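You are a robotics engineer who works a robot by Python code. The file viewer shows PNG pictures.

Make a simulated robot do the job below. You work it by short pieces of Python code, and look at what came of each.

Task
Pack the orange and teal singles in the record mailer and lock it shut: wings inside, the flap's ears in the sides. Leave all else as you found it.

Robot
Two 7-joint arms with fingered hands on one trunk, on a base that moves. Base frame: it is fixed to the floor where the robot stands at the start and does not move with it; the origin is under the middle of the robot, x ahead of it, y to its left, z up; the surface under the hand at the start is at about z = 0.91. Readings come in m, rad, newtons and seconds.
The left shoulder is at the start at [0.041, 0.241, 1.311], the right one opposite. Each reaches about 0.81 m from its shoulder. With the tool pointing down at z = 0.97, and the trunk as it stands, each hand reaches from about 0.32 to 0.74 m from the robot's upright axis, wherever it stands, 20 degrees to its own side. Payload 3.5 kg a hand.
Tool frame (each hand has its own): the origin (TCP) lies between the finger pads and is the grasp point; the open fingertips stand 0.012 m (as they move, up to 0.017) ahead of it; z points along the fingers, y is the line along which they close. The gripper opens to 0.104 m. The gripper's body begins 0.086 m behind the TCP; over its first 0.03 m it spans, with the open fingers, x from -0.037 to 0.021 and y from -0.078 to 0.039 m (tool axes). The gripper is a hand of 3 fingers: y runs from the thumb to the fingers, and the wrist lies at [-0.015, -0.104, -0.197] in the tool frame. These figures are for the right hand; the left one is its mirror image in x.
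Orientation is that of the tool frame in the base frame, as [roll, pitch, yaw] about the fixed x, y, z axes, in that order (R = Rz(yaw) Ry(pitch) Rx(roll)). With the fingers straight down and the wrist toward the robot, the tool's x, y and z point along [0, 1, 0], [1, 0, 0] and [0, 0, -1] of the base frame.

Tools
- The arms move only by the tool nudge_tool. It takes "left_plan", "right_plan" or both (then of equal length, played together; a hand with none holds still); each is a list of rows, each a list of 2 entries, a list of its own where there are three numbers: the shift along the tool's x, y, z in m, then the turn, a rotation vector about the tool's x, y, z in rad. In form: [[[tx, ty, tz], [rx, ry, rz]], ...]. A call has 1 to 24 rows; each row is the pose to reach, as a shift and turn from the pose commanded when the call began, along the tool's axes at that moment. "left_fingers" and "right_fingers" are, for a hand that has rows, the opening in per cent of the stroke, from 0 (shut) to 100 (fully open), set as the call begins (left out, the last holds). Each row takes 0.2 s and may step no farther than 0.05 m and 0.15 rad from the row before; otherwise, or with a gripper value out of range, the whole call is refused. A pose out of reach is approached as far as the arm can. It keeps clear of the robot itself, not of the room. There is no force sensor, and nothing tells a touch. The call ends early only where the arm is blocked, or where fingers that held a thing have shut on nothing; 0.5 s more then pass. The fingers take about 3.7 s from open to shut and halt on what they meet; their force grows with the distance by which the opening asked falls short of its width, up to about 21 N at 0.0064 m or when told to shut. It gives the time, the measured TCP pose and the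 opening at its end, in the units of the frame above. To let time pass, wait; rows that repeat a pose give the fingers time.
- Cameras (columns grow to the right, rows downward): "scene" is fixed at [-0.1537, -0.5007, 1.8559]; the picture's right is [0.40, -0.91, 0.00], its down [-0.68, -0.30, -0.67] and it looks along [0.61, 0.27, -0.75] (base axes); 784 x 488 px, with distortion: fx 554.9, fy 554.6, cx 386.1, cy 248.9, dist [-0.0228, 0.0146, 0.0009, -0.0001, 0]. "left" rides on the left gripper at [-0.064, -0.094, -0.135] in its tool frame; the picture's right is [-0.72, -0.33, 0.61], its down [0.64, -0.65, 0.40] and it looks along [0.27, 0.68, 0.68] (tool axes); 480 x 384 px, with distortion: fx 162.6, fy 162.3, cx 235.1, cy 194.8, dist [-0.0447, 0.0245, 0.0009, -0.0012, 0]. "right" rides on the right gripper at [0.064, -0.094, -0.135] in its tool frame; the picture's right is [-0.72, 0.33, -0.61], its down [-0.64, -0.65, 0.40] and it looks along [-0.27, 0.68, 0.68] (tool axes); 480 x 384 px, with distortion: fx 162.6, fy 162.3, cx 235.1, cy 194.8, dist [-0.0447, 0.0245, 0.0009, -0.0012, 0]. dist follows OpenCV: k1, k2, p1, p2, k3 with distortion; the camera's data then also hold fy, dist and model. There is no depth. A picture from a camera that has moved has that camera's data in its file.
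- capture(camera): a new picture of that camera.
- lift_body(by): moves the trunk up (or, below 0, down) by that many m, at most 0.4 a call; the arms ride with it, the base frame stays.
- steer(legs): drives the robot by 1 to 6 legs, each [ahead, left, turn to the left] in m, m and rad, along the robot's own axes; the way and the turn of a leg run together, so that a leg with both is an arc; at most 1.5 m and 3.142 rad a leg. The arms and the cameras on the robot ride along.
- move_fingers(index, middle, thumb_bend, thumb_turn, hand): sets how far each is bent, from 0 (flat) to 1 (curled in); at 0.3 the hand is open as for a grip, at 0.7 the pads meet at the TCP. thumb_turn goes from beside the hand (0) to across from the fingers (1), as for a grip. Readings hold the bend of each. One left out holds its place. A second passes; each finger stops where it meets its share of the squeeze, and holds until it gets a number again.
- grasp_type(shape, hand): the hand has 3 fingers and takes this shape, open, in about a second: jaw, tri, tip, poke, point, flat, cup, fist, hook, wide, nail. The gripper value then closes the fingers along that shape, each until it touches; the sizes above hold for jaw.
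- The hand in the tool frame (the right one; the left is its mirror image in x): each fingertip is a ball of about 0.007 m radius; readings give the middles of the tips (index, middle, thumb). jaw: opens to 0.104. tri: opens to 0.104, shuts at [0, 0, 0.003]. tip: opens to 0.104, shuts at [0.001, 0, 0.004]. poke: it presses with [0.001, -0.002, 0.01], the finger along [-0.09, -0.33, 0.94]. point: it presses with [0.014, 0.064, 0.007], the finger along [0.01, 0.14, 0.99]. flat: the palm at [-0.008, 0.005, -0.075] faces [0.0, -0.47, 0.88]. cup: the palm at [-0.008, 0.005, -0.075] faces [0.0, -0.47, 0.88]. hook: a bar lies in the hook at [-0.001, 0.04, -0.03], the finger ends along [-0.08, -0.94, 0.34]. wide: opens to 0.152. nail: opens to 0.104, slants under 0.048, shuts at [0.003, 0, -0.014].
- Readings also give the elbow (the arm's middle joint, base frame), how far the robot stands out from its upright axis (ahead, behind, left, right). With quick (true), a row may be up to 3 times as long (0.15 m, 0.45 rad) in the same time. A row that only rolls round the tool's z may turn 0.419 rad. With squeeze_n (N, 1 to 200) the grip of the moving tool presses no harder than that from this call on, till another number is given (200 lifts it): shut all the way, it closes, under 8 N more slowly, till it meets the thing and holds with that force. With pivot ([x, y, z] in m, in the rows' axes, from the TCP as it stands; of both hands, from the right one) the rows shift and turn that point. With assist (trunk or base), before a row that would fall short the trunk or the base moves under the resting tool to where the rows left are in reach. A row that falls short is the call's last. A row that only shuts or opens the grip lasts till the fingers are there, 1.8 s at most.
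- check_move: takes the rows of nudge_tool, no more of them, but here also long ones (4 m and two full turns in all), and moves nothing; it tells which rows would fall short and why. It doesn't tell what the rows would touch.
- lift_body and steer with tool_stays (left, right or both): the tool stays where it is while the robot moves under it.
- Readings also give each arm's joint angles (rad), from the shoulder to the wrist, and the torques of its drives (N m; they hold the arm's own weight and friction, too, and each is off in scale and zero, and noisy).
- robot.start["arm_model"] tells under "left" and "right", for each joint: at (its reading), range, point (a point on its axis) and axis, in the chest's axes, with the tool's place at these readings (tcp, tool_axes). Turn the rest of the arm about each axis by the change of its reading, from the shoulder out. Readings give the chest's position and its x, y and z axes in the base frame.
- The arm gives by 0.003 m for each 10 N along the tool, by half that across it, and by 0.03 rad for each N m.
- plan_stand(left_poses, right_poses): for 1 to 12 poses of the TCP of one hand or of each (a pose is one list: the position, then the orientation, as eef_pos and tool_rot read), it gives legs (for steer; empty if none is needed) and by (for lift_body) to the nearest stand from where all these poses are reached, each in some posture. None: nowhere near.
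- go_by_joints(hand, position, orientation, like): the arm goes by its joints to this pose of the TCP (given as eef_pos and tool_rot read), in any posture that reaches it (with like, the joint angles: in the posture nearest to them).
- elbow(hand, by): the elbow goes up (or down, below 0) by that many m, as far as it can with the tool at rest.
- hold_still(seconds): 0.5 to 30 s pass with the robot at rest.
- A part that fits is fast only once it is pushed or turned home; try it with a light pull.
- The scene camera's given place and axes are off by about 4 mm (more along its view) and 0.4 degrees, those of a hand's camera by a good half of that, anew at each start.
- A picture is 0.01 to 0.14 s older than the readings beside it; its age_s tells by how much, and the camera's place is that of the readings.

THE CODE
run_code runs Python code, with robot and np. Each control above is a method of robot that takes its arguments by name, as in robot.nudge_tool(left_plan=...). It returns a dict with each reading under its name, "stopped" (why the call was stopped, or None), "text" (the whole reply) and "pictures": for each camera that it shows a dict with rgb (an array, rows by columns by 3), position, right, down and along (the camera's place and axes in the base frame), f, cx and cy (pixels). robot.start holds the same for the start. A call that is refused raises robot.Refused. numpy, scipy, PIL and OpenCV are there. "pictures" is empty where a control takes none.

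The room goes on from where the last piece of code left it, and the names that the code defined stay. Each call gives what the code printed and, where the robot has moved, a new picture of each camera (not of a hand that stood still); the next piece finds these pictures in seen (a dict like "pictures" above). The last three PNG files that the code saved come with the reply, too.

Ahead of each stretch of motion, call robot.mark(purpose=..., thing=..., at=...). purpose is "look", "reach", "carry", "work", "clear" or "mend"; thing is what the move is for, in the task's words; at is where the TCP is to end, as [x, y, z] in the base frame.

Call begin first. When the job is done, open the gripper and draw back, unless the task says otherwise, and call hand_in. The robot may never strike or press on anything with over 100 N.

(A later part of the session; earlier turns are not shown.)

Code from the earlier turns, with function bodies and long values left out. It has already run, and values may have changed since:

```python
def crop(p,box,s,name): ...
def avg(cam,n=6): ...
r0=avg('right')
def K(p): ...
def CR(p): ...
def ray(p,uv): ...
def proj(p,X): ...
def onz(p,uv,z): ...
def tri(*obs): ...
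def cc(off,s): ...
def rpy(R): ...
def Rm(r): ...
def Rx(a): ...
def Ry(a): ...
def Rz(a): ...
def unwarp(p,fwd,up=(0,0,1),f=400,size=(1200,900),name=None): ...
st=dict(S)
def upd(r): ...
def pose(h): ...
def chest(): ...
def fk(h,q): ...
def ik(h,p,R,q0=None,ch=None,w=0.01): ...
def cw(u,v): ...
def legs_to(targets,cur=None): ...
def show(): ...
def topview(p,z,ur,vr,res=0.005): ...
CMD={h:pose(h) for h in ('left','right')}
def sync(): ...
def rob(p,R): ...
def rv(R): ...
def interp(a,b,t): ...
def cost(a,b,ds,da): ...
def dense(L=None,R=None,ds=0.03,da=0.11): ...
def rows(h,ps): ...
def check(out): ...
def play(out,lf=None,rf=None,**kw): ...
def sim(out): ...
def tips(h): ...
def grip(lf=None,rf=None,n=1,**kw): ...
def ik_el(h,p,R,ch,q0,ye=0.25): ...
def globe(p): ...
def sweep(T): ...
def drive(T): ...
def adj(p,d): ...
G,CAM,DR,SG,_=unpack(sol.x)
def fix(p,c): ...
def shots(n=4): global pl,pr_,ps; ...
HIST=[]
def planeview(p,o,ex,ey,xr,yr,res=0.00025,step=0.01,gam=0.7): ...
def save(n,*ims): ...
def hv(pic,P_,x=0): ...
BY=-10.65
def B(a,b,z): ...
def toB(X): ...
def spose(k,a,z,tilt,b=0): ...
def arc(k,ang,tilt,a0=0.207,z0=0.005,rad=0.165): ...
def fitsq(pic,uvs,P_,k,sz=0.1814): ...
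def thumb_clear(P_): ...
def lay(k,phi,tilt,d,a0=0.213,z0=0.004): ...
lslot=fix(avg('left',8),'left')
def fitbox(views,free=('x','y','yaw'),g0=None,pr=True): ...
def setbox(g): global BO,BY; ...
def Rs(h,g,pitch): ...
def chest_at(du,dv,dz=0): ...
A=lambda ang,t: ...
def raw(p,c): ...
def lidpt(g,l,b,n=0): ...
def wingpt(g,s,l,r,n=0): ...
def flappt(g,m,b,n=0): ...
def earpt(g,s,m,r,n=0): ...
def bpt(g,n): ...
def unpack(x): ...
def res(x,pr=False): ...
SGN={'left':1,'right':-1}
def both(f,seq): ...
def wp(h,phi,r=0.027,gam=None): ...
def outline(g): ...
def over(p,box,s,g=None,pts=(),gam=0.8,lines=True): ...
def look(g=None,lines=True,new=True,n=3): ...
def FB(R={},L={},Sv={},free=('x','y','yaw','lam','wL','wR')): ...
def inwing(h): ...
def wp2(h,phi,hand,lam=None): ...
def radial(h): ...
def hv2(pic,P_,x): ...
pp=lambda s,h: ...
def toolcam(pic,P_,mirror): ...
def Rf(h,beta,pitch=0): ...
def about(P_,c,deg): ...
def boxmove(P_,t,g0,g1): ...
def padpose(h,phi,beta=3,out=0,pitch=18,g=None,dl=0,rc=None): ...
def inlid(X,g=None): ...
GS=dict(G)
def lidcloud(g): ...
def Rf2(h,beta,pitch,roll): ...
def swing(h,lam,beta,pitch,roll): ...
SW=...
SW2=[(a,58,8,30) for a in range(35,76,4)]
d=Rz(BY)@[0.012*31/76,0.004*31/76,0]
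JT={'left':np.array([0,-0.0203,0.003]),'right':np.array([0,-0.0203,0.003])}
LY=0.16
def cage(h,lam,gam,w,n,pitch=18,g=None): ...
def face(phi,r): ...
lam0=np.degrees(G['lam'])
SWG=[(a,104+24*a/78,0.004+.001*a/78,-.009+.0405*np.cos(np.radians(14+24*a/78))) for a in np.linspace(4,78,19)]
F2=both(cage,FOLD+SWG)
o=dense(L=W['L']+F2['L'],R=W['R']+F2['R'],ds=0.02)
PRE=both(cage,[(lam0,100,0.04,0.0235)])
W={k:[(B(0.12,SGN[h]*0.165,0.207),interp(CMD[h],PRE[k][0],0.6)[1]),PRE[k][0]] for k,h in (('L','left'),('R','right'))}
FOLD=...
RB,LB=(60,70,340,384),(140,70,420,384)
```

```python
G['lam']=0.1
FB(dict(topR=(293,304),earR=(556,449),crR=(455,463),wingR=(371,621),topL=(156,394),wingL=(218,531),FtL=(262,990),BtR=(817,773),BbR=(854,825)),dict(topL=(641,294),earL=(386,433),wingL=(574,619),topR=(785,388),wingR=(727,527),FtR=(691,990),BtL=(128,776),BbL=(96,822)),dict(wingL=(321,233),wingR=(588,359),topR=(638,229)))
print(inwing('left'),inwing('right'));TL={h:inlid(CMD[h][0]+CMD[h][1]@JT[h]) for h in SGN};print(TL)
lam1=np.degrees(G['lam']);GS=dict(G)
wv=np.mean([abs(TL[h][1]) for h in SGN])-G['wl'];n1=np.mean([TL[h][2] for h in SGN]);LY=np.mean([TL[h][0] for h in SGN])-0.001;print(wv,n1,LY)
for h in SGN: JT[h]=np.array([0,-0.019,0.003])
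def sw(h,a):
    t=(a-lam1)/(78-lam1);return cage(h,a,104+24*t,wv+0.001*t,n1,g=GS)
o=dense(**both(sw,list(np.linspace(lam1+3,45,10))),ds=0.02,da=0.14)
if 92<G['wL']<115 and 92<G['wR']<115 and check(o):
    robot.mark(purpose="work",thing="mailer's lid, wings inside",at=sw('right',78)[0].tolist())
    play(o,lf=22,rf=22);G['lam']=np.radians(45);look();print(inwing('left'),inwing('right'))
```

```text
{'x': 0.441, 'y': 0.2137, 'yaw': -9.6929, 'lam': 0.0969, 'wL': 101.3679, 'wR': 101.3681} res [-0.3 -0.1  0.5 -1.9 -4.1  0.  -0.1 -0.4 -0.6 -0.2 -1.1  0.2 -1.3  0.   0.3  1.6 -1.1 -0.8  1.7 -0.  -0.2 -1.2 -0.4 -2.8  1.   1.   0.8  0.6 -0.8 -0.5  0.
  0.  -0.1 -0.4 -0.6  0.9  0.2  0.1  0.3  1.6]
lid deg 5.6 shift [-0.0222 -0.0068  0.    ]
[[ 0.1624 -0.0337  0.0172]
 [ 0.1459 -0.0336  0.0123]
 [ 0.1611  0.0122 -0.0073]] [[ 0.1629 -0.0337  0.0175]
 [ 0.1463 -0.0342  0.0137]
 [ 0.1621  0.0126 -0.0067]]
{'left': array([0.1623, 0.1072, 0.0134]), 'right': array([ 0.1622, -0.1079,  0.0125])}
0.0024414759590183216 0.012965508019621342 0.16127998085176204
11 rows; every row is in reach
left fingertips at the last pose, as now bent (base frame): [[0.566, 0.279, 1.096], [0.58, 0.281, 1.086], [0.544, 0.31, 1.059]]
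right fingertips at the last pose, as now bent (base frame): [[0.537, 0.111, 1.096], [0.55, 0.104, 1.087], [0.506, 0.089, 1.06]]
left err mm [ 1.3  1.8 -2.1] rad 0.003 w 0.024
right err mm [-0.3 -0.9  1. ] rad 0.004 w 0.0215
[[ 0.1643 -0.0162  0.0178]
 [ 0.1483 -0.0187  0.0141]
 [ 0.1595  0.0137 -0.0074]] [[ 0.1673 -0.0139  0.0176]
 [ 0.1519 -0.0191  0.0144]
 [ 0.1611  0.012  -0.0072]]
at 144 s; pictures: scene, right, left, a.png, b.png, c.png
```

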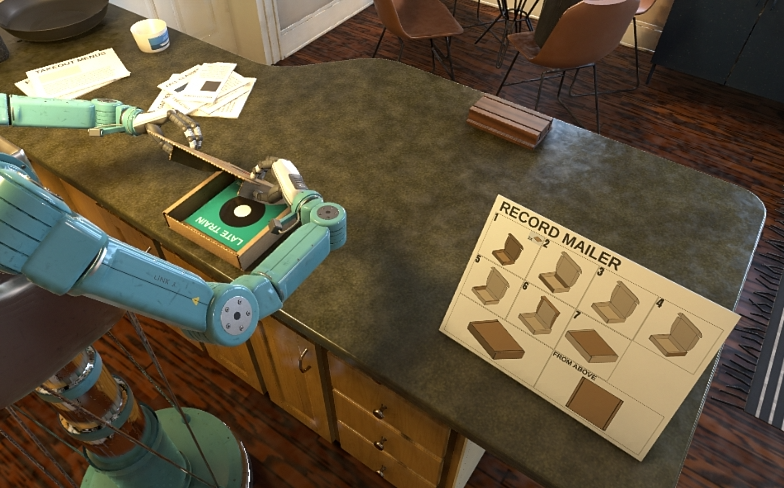

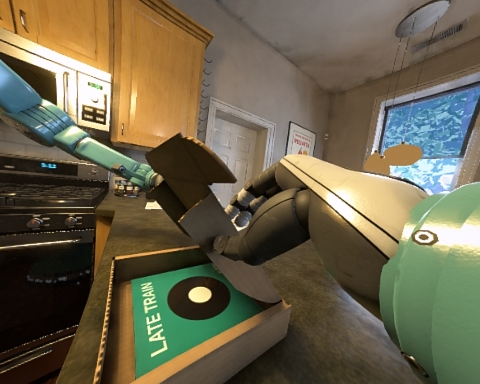

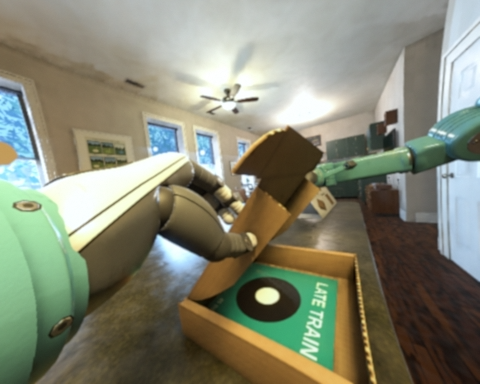

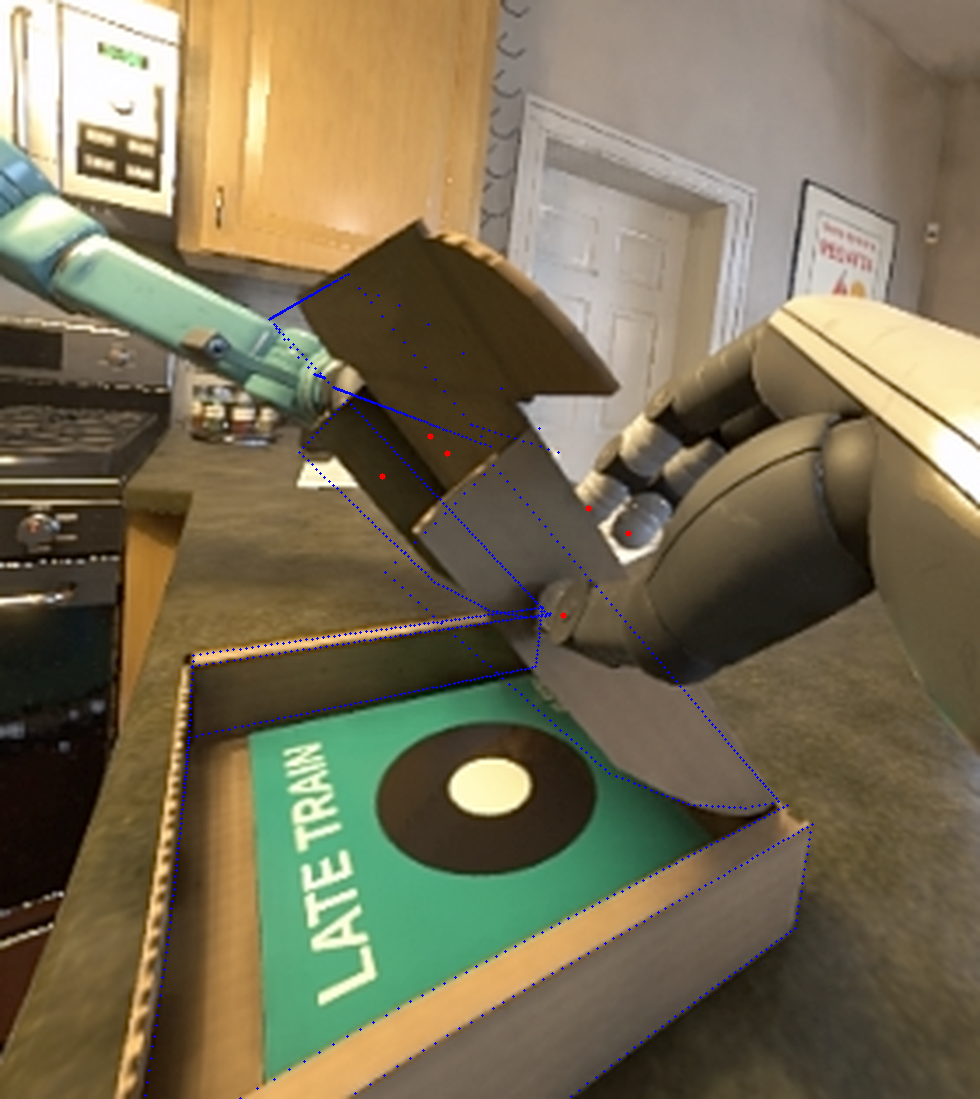

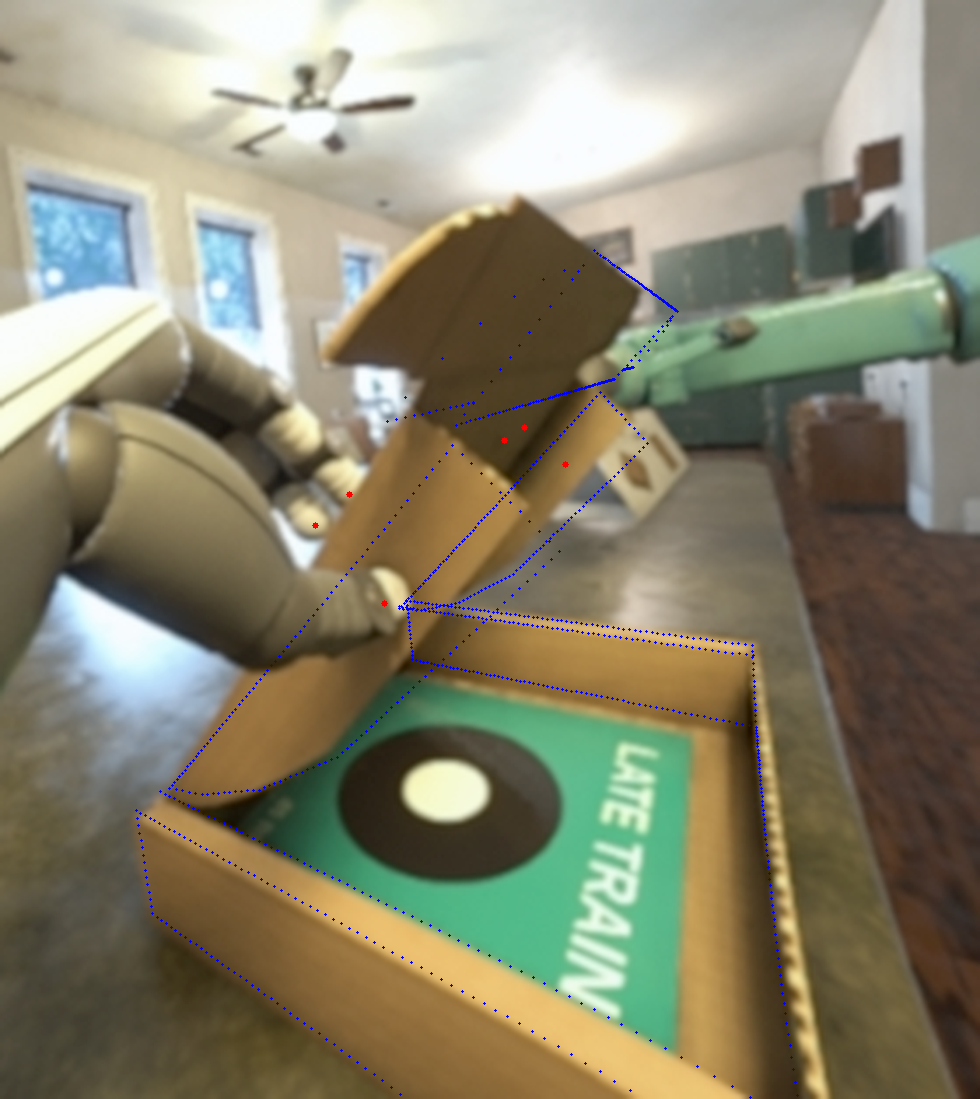

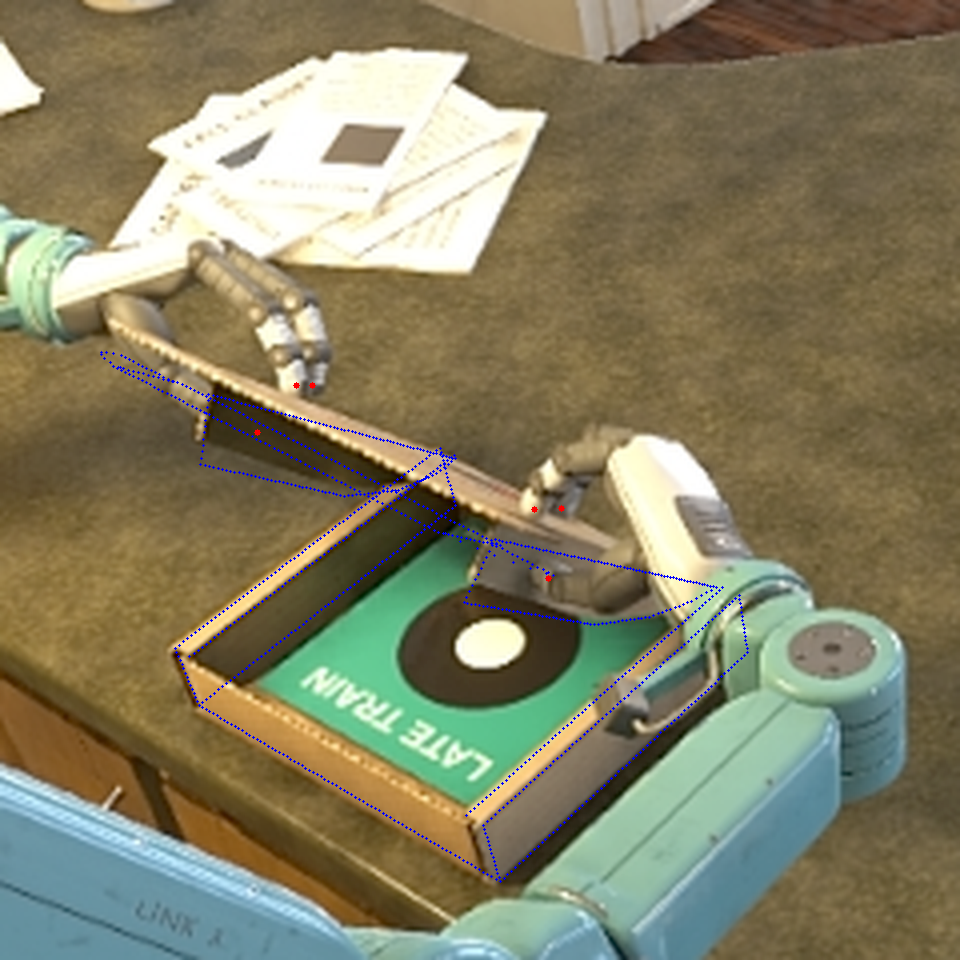

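```python
def sw(h,a):
    t=(a-lam1)/(78-lam1);return cage(h,a,104+24*t,wv+0.0004,n1,g=GS)
o=dense(**both(sw,list(np.linspace(49,81,9))),ds=0.02,da=0.14)
play(o);G.update(lam=np.radians(78),wL=97,wR=97);look();print(inwing('left'),inwing('right'));show()
```

```text
left err mm [ 0.6  0.8 -2.3] rad 0.006 w 0.0232
right err mm [-0.2 -1.6  1.2] rad 0.005 w 0.0219
[[ 0.166  -0.0004  0.0221]
 [ 0.1503 -0.0057  0.0192]
 [ 0.1596  0.0242 -0.008 ]] [[ 0.1671 -0.002   0.0201]
 [ 0.152  -0.0084  0.0177]
 [ 0.1602  0.0216 -0.0091]]
clock 145.8
stopped None
robot x, y, heading [0.0821, 0.2914, -0.185]
chest position [0.0891, 0.2906, 1.4129]
stands out [0.446, 0.24, 0.466, 0.392]
left [0.51, 0.3024, 0.9875] [2.267, -0.048, 0.077] w 0.0232 jaw [0.61, 0.61, 0.61, 1.0] 
  tips [[-0.0058, 0.0181, 0.0041], [0.011, 0.019, 0.004], [-0.0002, -0.0209, 0.0028]] 
  q [0.459, 0.6, -0.963, 1.157, -0.428, 0.916, 0.946] elbow [0.3066, 0.6482, 1.1811]
right [0.4761, 0.1064, 0.991] [2.269, 0.046, 2.727] w 0.0219 jaw [0.65, 0.62, 0.6, 1.0] 
  tips [[0.0059, 0.0156, 0.0042], [-0.0105, 0.0177, 0.0035], [-0.0003, -0.022, 0.0031]] 
  q [0.269, 0.321, -0.237, 1.094, 1.979, -1.283, -1.892] elbow [0.1457, -0.0551, 1.1403]
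at 146 s; pictures: scene, right, left, a.png, b.png, c.png
```

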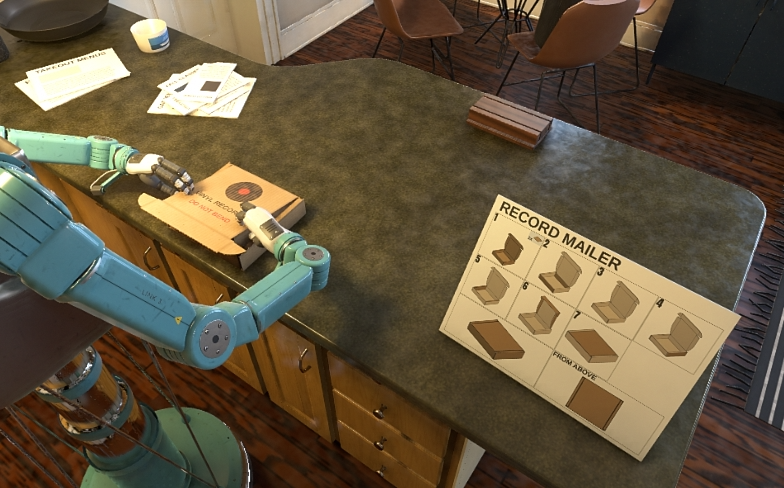

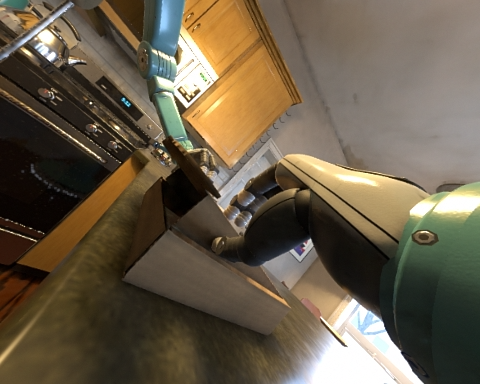

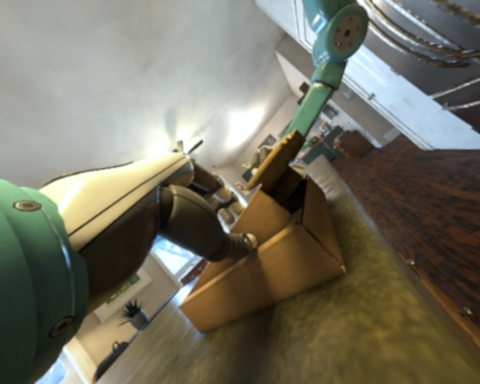

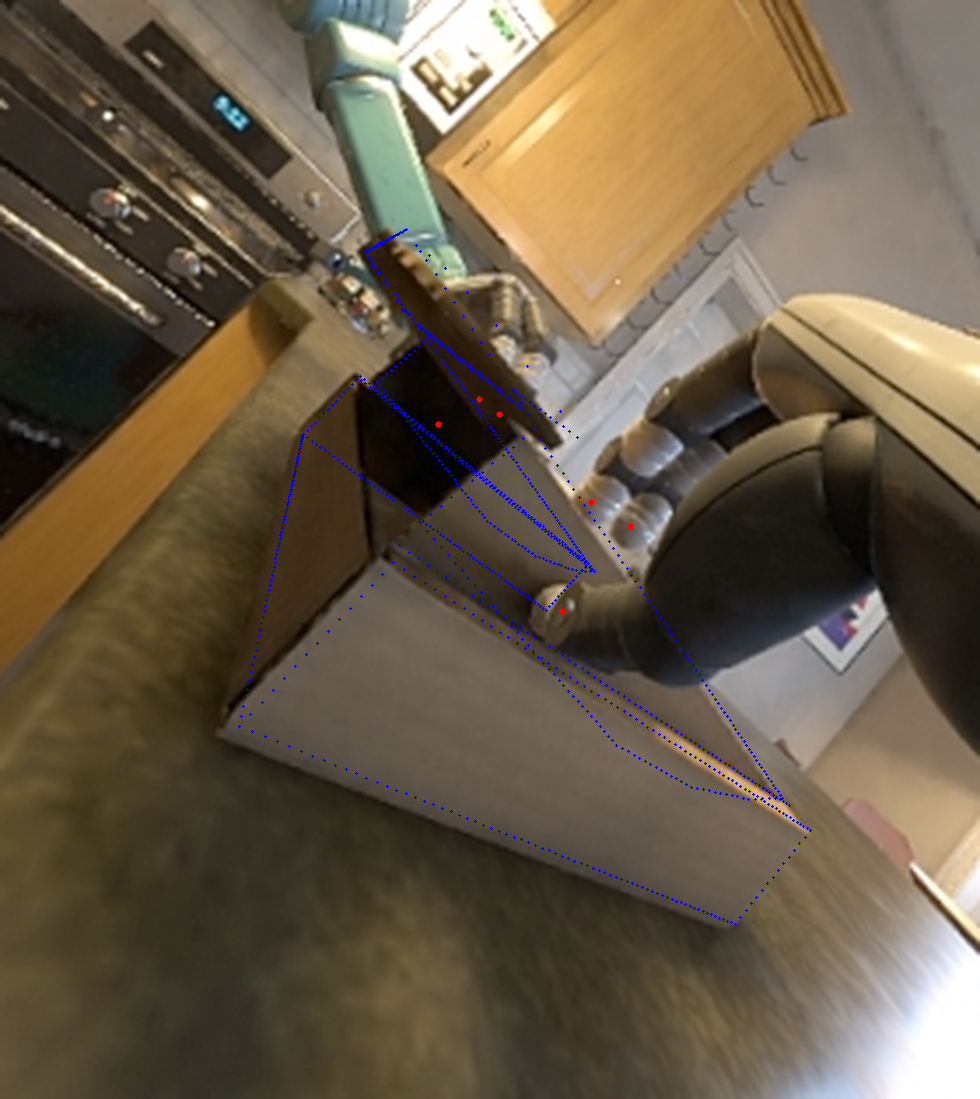

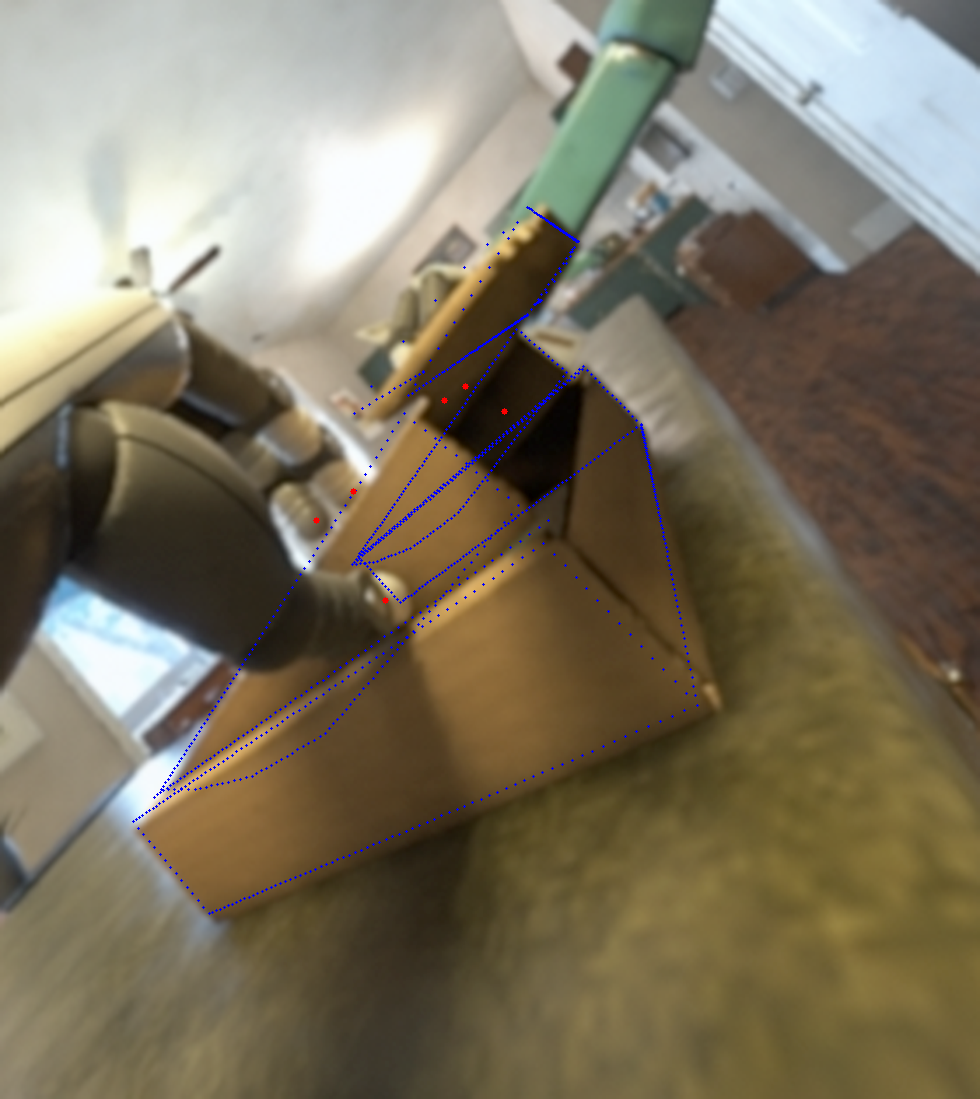

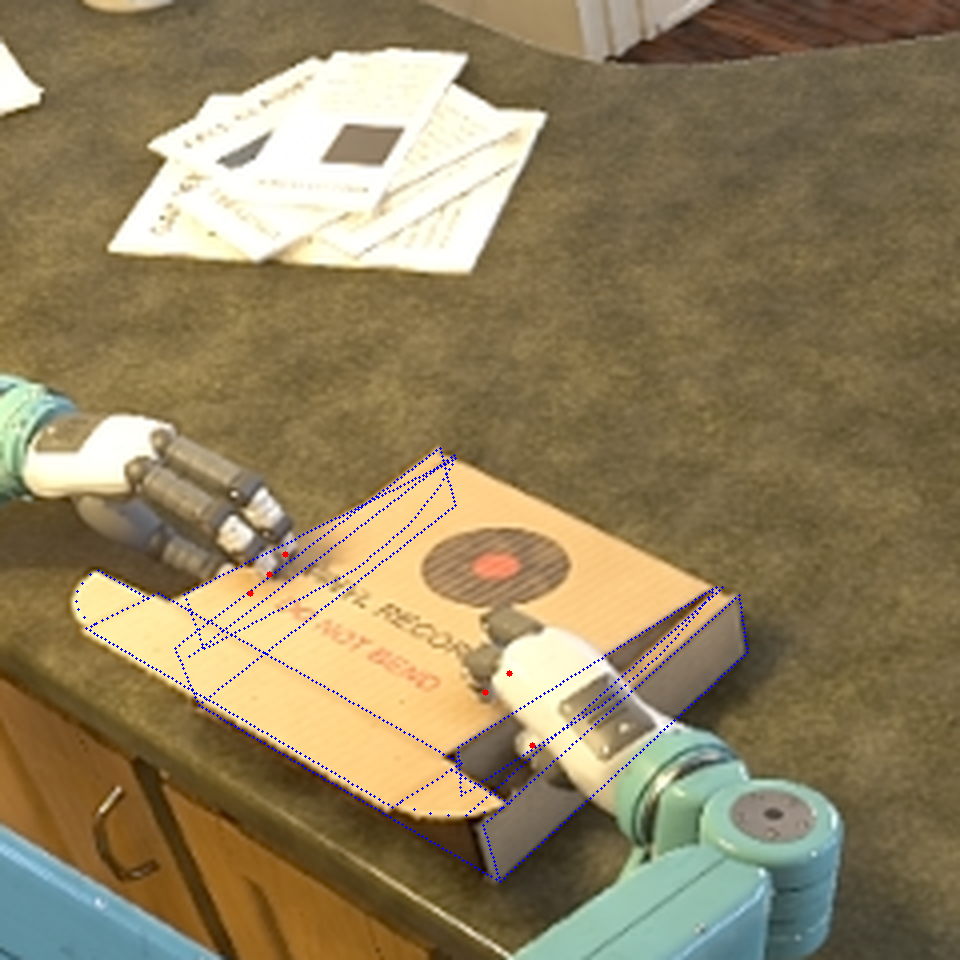

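```python
print([h[3]['clock'] for h in HIST])
H91=[h for h in HIST if abs(h[3]['clock']-91)<1][0];H78=[h for h in HIST if abs(h[3]['clock']-78)<1][0];H114=[h for h in HIST if abs(h[3]['clock']-114)<1][0]
Z=lambda p,u,v,w=22,s=14,gam=.6:over(p,(u-w,v-w,u+w,v+w),s,lines=False,gam=gam)
save('a.png',np.vstack([np.hstack([Z(H91[1],102,174),Z(H78[0],368,165)]),np.hstack([Z(r0,83,260),Z(H114[1],308,330)])]))
shots(8)
q1=unwarp(pr_,B(0,-.12,.035)-pr_['position'],f=900,size=(700,800));q2=unwarp(pl,B(0,.12,.035)-pl['position'],f=900,size=(700,800))
gm=lambda im,g=.5:(255*(im/255.)**g).astype(np.uint8)
save('b.png',gm(q1['rgb']),gm(q2['rgb']));print(toB(pr_['position']),toB(pl['position']))
save('c.png',Z(lslot,430,180,50,8),Z(lslot,150,334,50,8))
```

```text
[69.2, 71.1, 74.9, 78.4, 84.2, 91.3, 96.2, 98.0, 102.0, 104.7, 109.0, 114.0, 118.3, 121.6, 123.5, 127.6, 129.5, 133.3, 140.7, 143.5, 145.8]
[-0.049  -0.2434  0.0883] [-0.0482  0.2426  0.0836]
at 146 s; pictures: a.png, b.png, c.png
```

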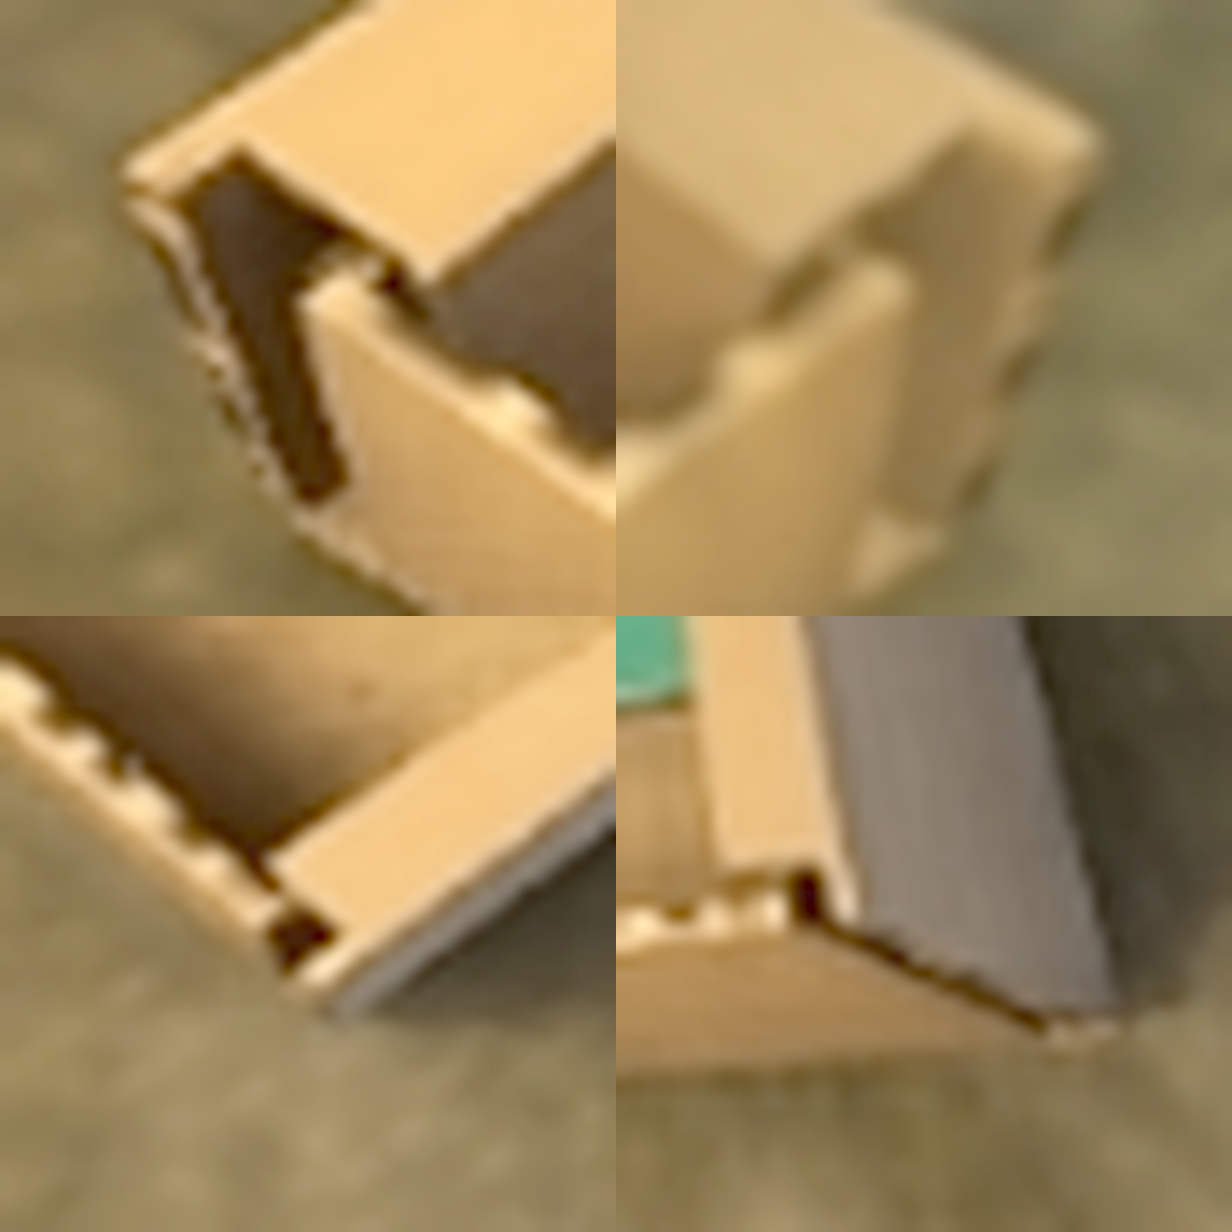

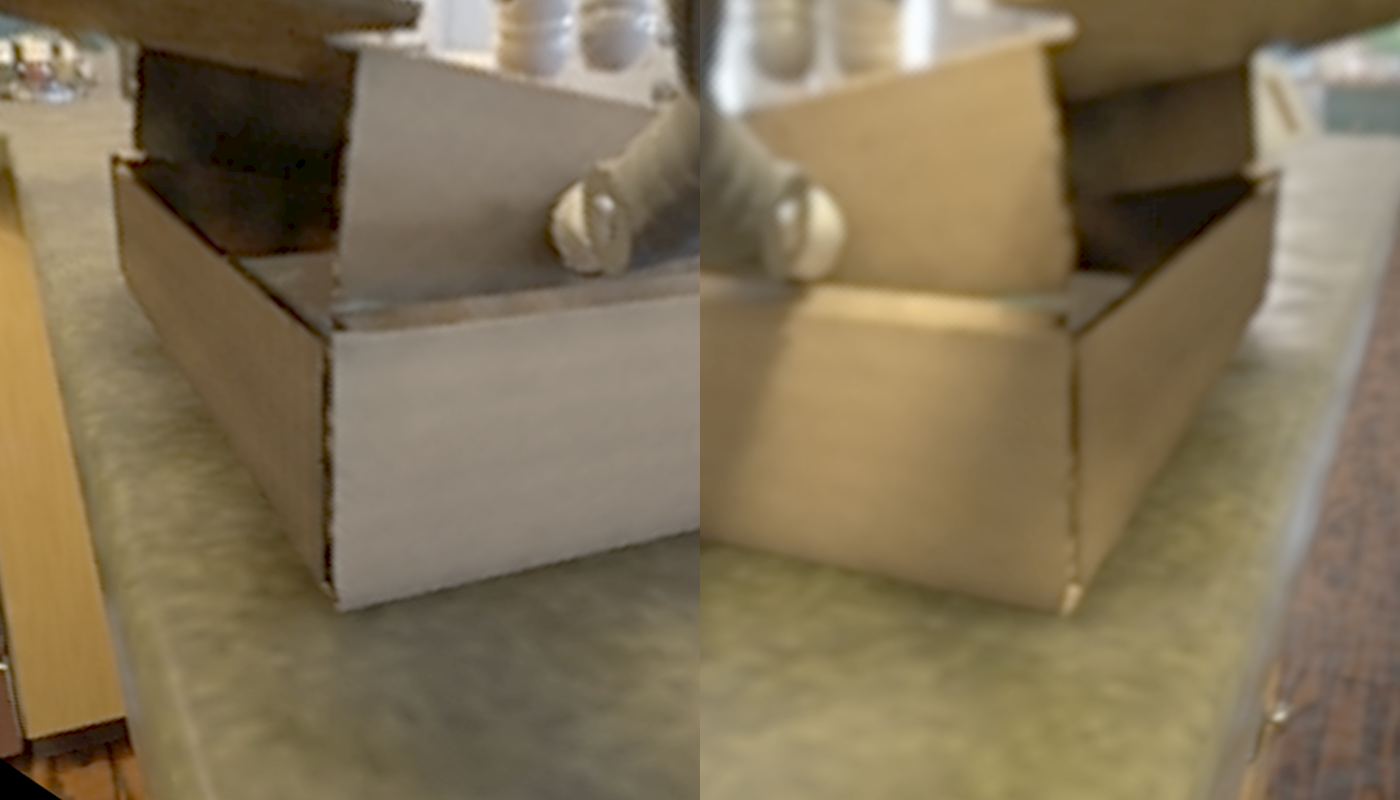

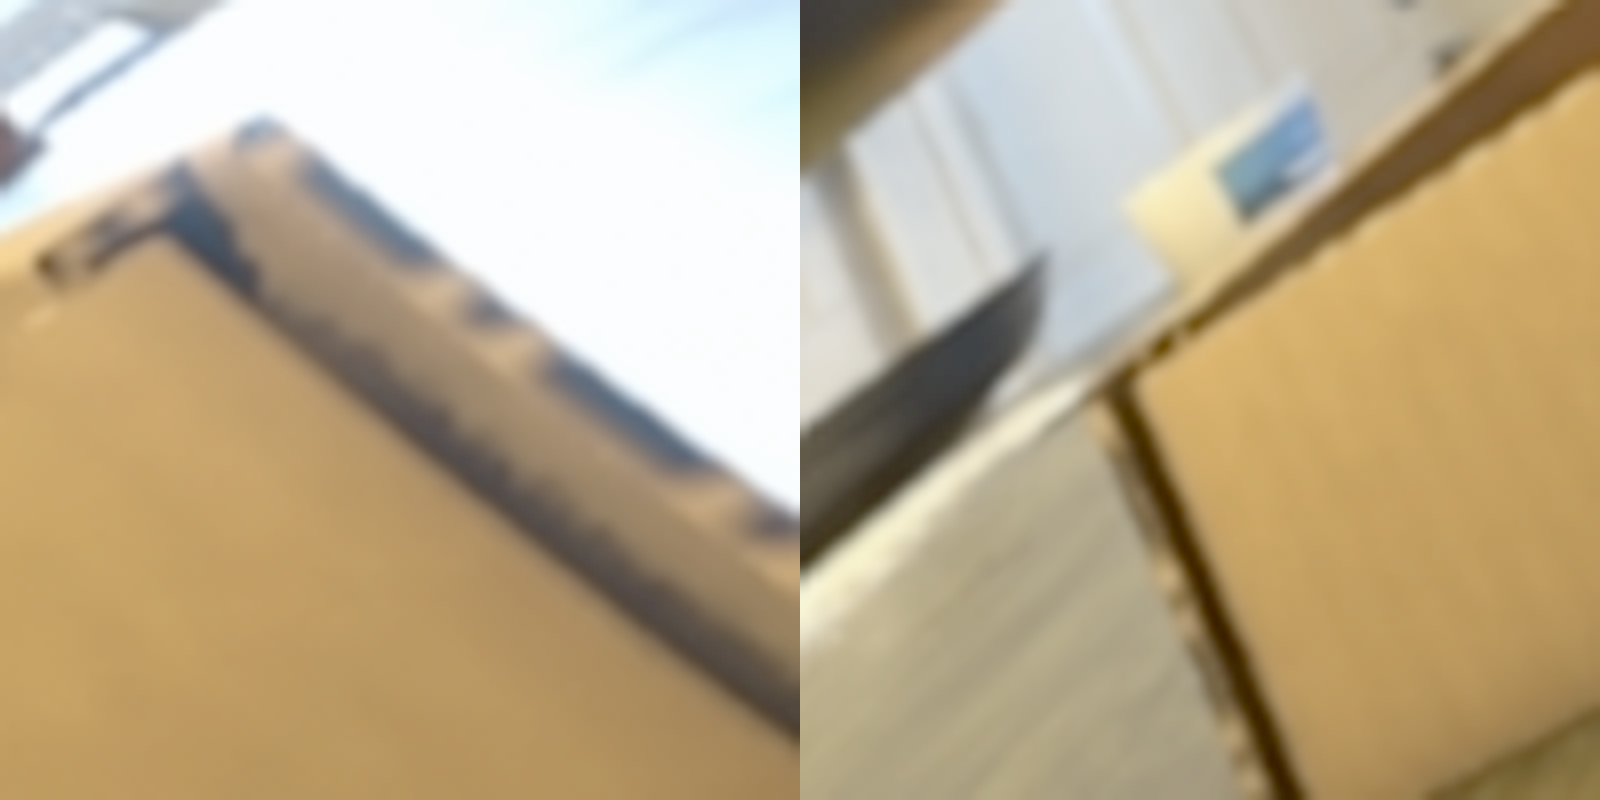

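```python
FB(dict(FtR=(381,560),FbR=(217,735),BbR=(733,928),BtR=(810,830),FtL=(355,375),FbL=(299,436),earR=(557,447),topL=(359,246)),dict(FtL=(557,540),FbL=(719,708),BbL=(220,922),BtL=(135,830),FtR=(590,367),FbR=(646,428),earL=(364,420),topR=(579,241)),dict(BtR=(738,596),BbR=(747,657),FbR=(498,884)),free=('x','y','z','yaw','lam'))
def ftip(h,lam,gam,l,w,n,yf,pitch=18):
    R=Rz(BY)@Ry(-lam)@Rz(-BY)@Rs(h,gam,pitch);g=dict(G,lam=np.radians(lam))
    return lidpt(g,l,SGN[h]*(g['wl']+w),n)-R@[0.0025*SGN[h],yf,0.004],R
for h in SGN: print(inlid(CMD[h][0]+CMD[h][1]@[0.0025*SGN[h],0.018,0.004]),inlid(tips(h)))
l2=np.degrees(G['lam'])
seq=[(l2,130+22*t,0.159+0.004*t,-0.0205+0.004*t,-0.007,0.018+0.007*min(1,t*2)) for t in np.linspace(1/6,1,6)]+[(a,152,0.163,-0.0165,-0.007,0.025) for a in np.linspace(l2+2,90,6)]
o=dense(**both(ftip,seq),da=0.14)
print([toB(p+R@[0,-.026,.003]).round(3).tolist() for p,R in o['right']])
if check(o):
    robot.mark(purpose="work",thing="mailer's lid, wings inside",at=o['right'][-1][0].tolist())
    play(o,lf=35,rf=35);G.update(lam=np.radians(90),wL=87,wR=87);look();print(toB(tips('left')),toB(tips('right')));print(st['left_joint torques'],st['right_joint torques'])
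```

```text
{'x': 0.4393, 'y': 0.2142, 'z': 0.9111, 'yaw': -9.6153, 'lam': 1.363} res [-0.2  1.8  2.2 -1.1 -1.3 -0.3 -1.6  0.9  0.1  0.5 -0.4 -0.2  0.7 -1.4 -0.1  2.   0.3  1.9 -1.4  0.8 -1.6 -0.9  0.9 -1.2 -0.5  0.1  0.1 -0.7  2.7 -0.9  1.5
  0.6 -0.2  0.9 -0.3 -0.   0.2  0.5]
lid deg 78.1 shift [-0.024  -0.0065 -0.0023]
[ 0.1578  0.0842 -0.0103] [[ 0.1646  0.0829 -0.006 ]
 [ 0.1489  0.0865 -0.0109]
 [ 0.1582  0.1099  0.022 ]]
[ 0.158  -0.0849 -0.0102] [[ 0.1659 -0.0857 -0.0073]
 [ 0.1509 -0.0889 -0.0134]
 [ 0.1591 -0.1118  0.0196]]
[[0.048, -0.117, 0.055], [0.047, -0.122, 0.056], [0.047, -0.126, 0.057], [0.047, -0.129, 0.059], [0.047, -0.131, 0.062], [0.047, -0.134, 0.065], [0.046, -0.134, 0.059], [0.046, -0.134, 0.054], [0.046, -0.134, 0.048], [0.046, -0.134, 0.042], [0.046, -0.134, 0.036], [0.047, -0.134, 0.031]]
12 rows; every row is in reach
left fingertips at the last pose, as now bent (base frame): [[0.496, 0.299, 0.959], [0.512, 0.298, 0.964], [0.508, 0.334, 0.943]]
right fingertips at the last pose, as now bent (base frame): [[0.464, 0.113, 0.959], [0.48, 0.11, 0.965], [0.464, 0.078, 0.944]]
left err mm [1.5 1.1 3.6] rad 0.011 w 0.0378
right err mm [-1. -1.  3.] rad 0.004 w 0.0364
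[[0.0437 0.0877 0.0565]
 [0.0594 0.0904 0.0608]
 [0.0476 0.1353 0.0341]] [[ 0.0405 -0.0881  0.0555]
 [ 0.0569 -0.0904  0.0593]
 [ 0.046  -0.135   0.0334]]
[6.01, 3.97, 1.86, 0.87, -0.25, -0.02, -0.01] [5.54, 2.6, 1.43, 3.25, -0.09, 0.11, -0.2]
at 149 s; pictures: scene, right, left, a.png, b.png, c.png
```

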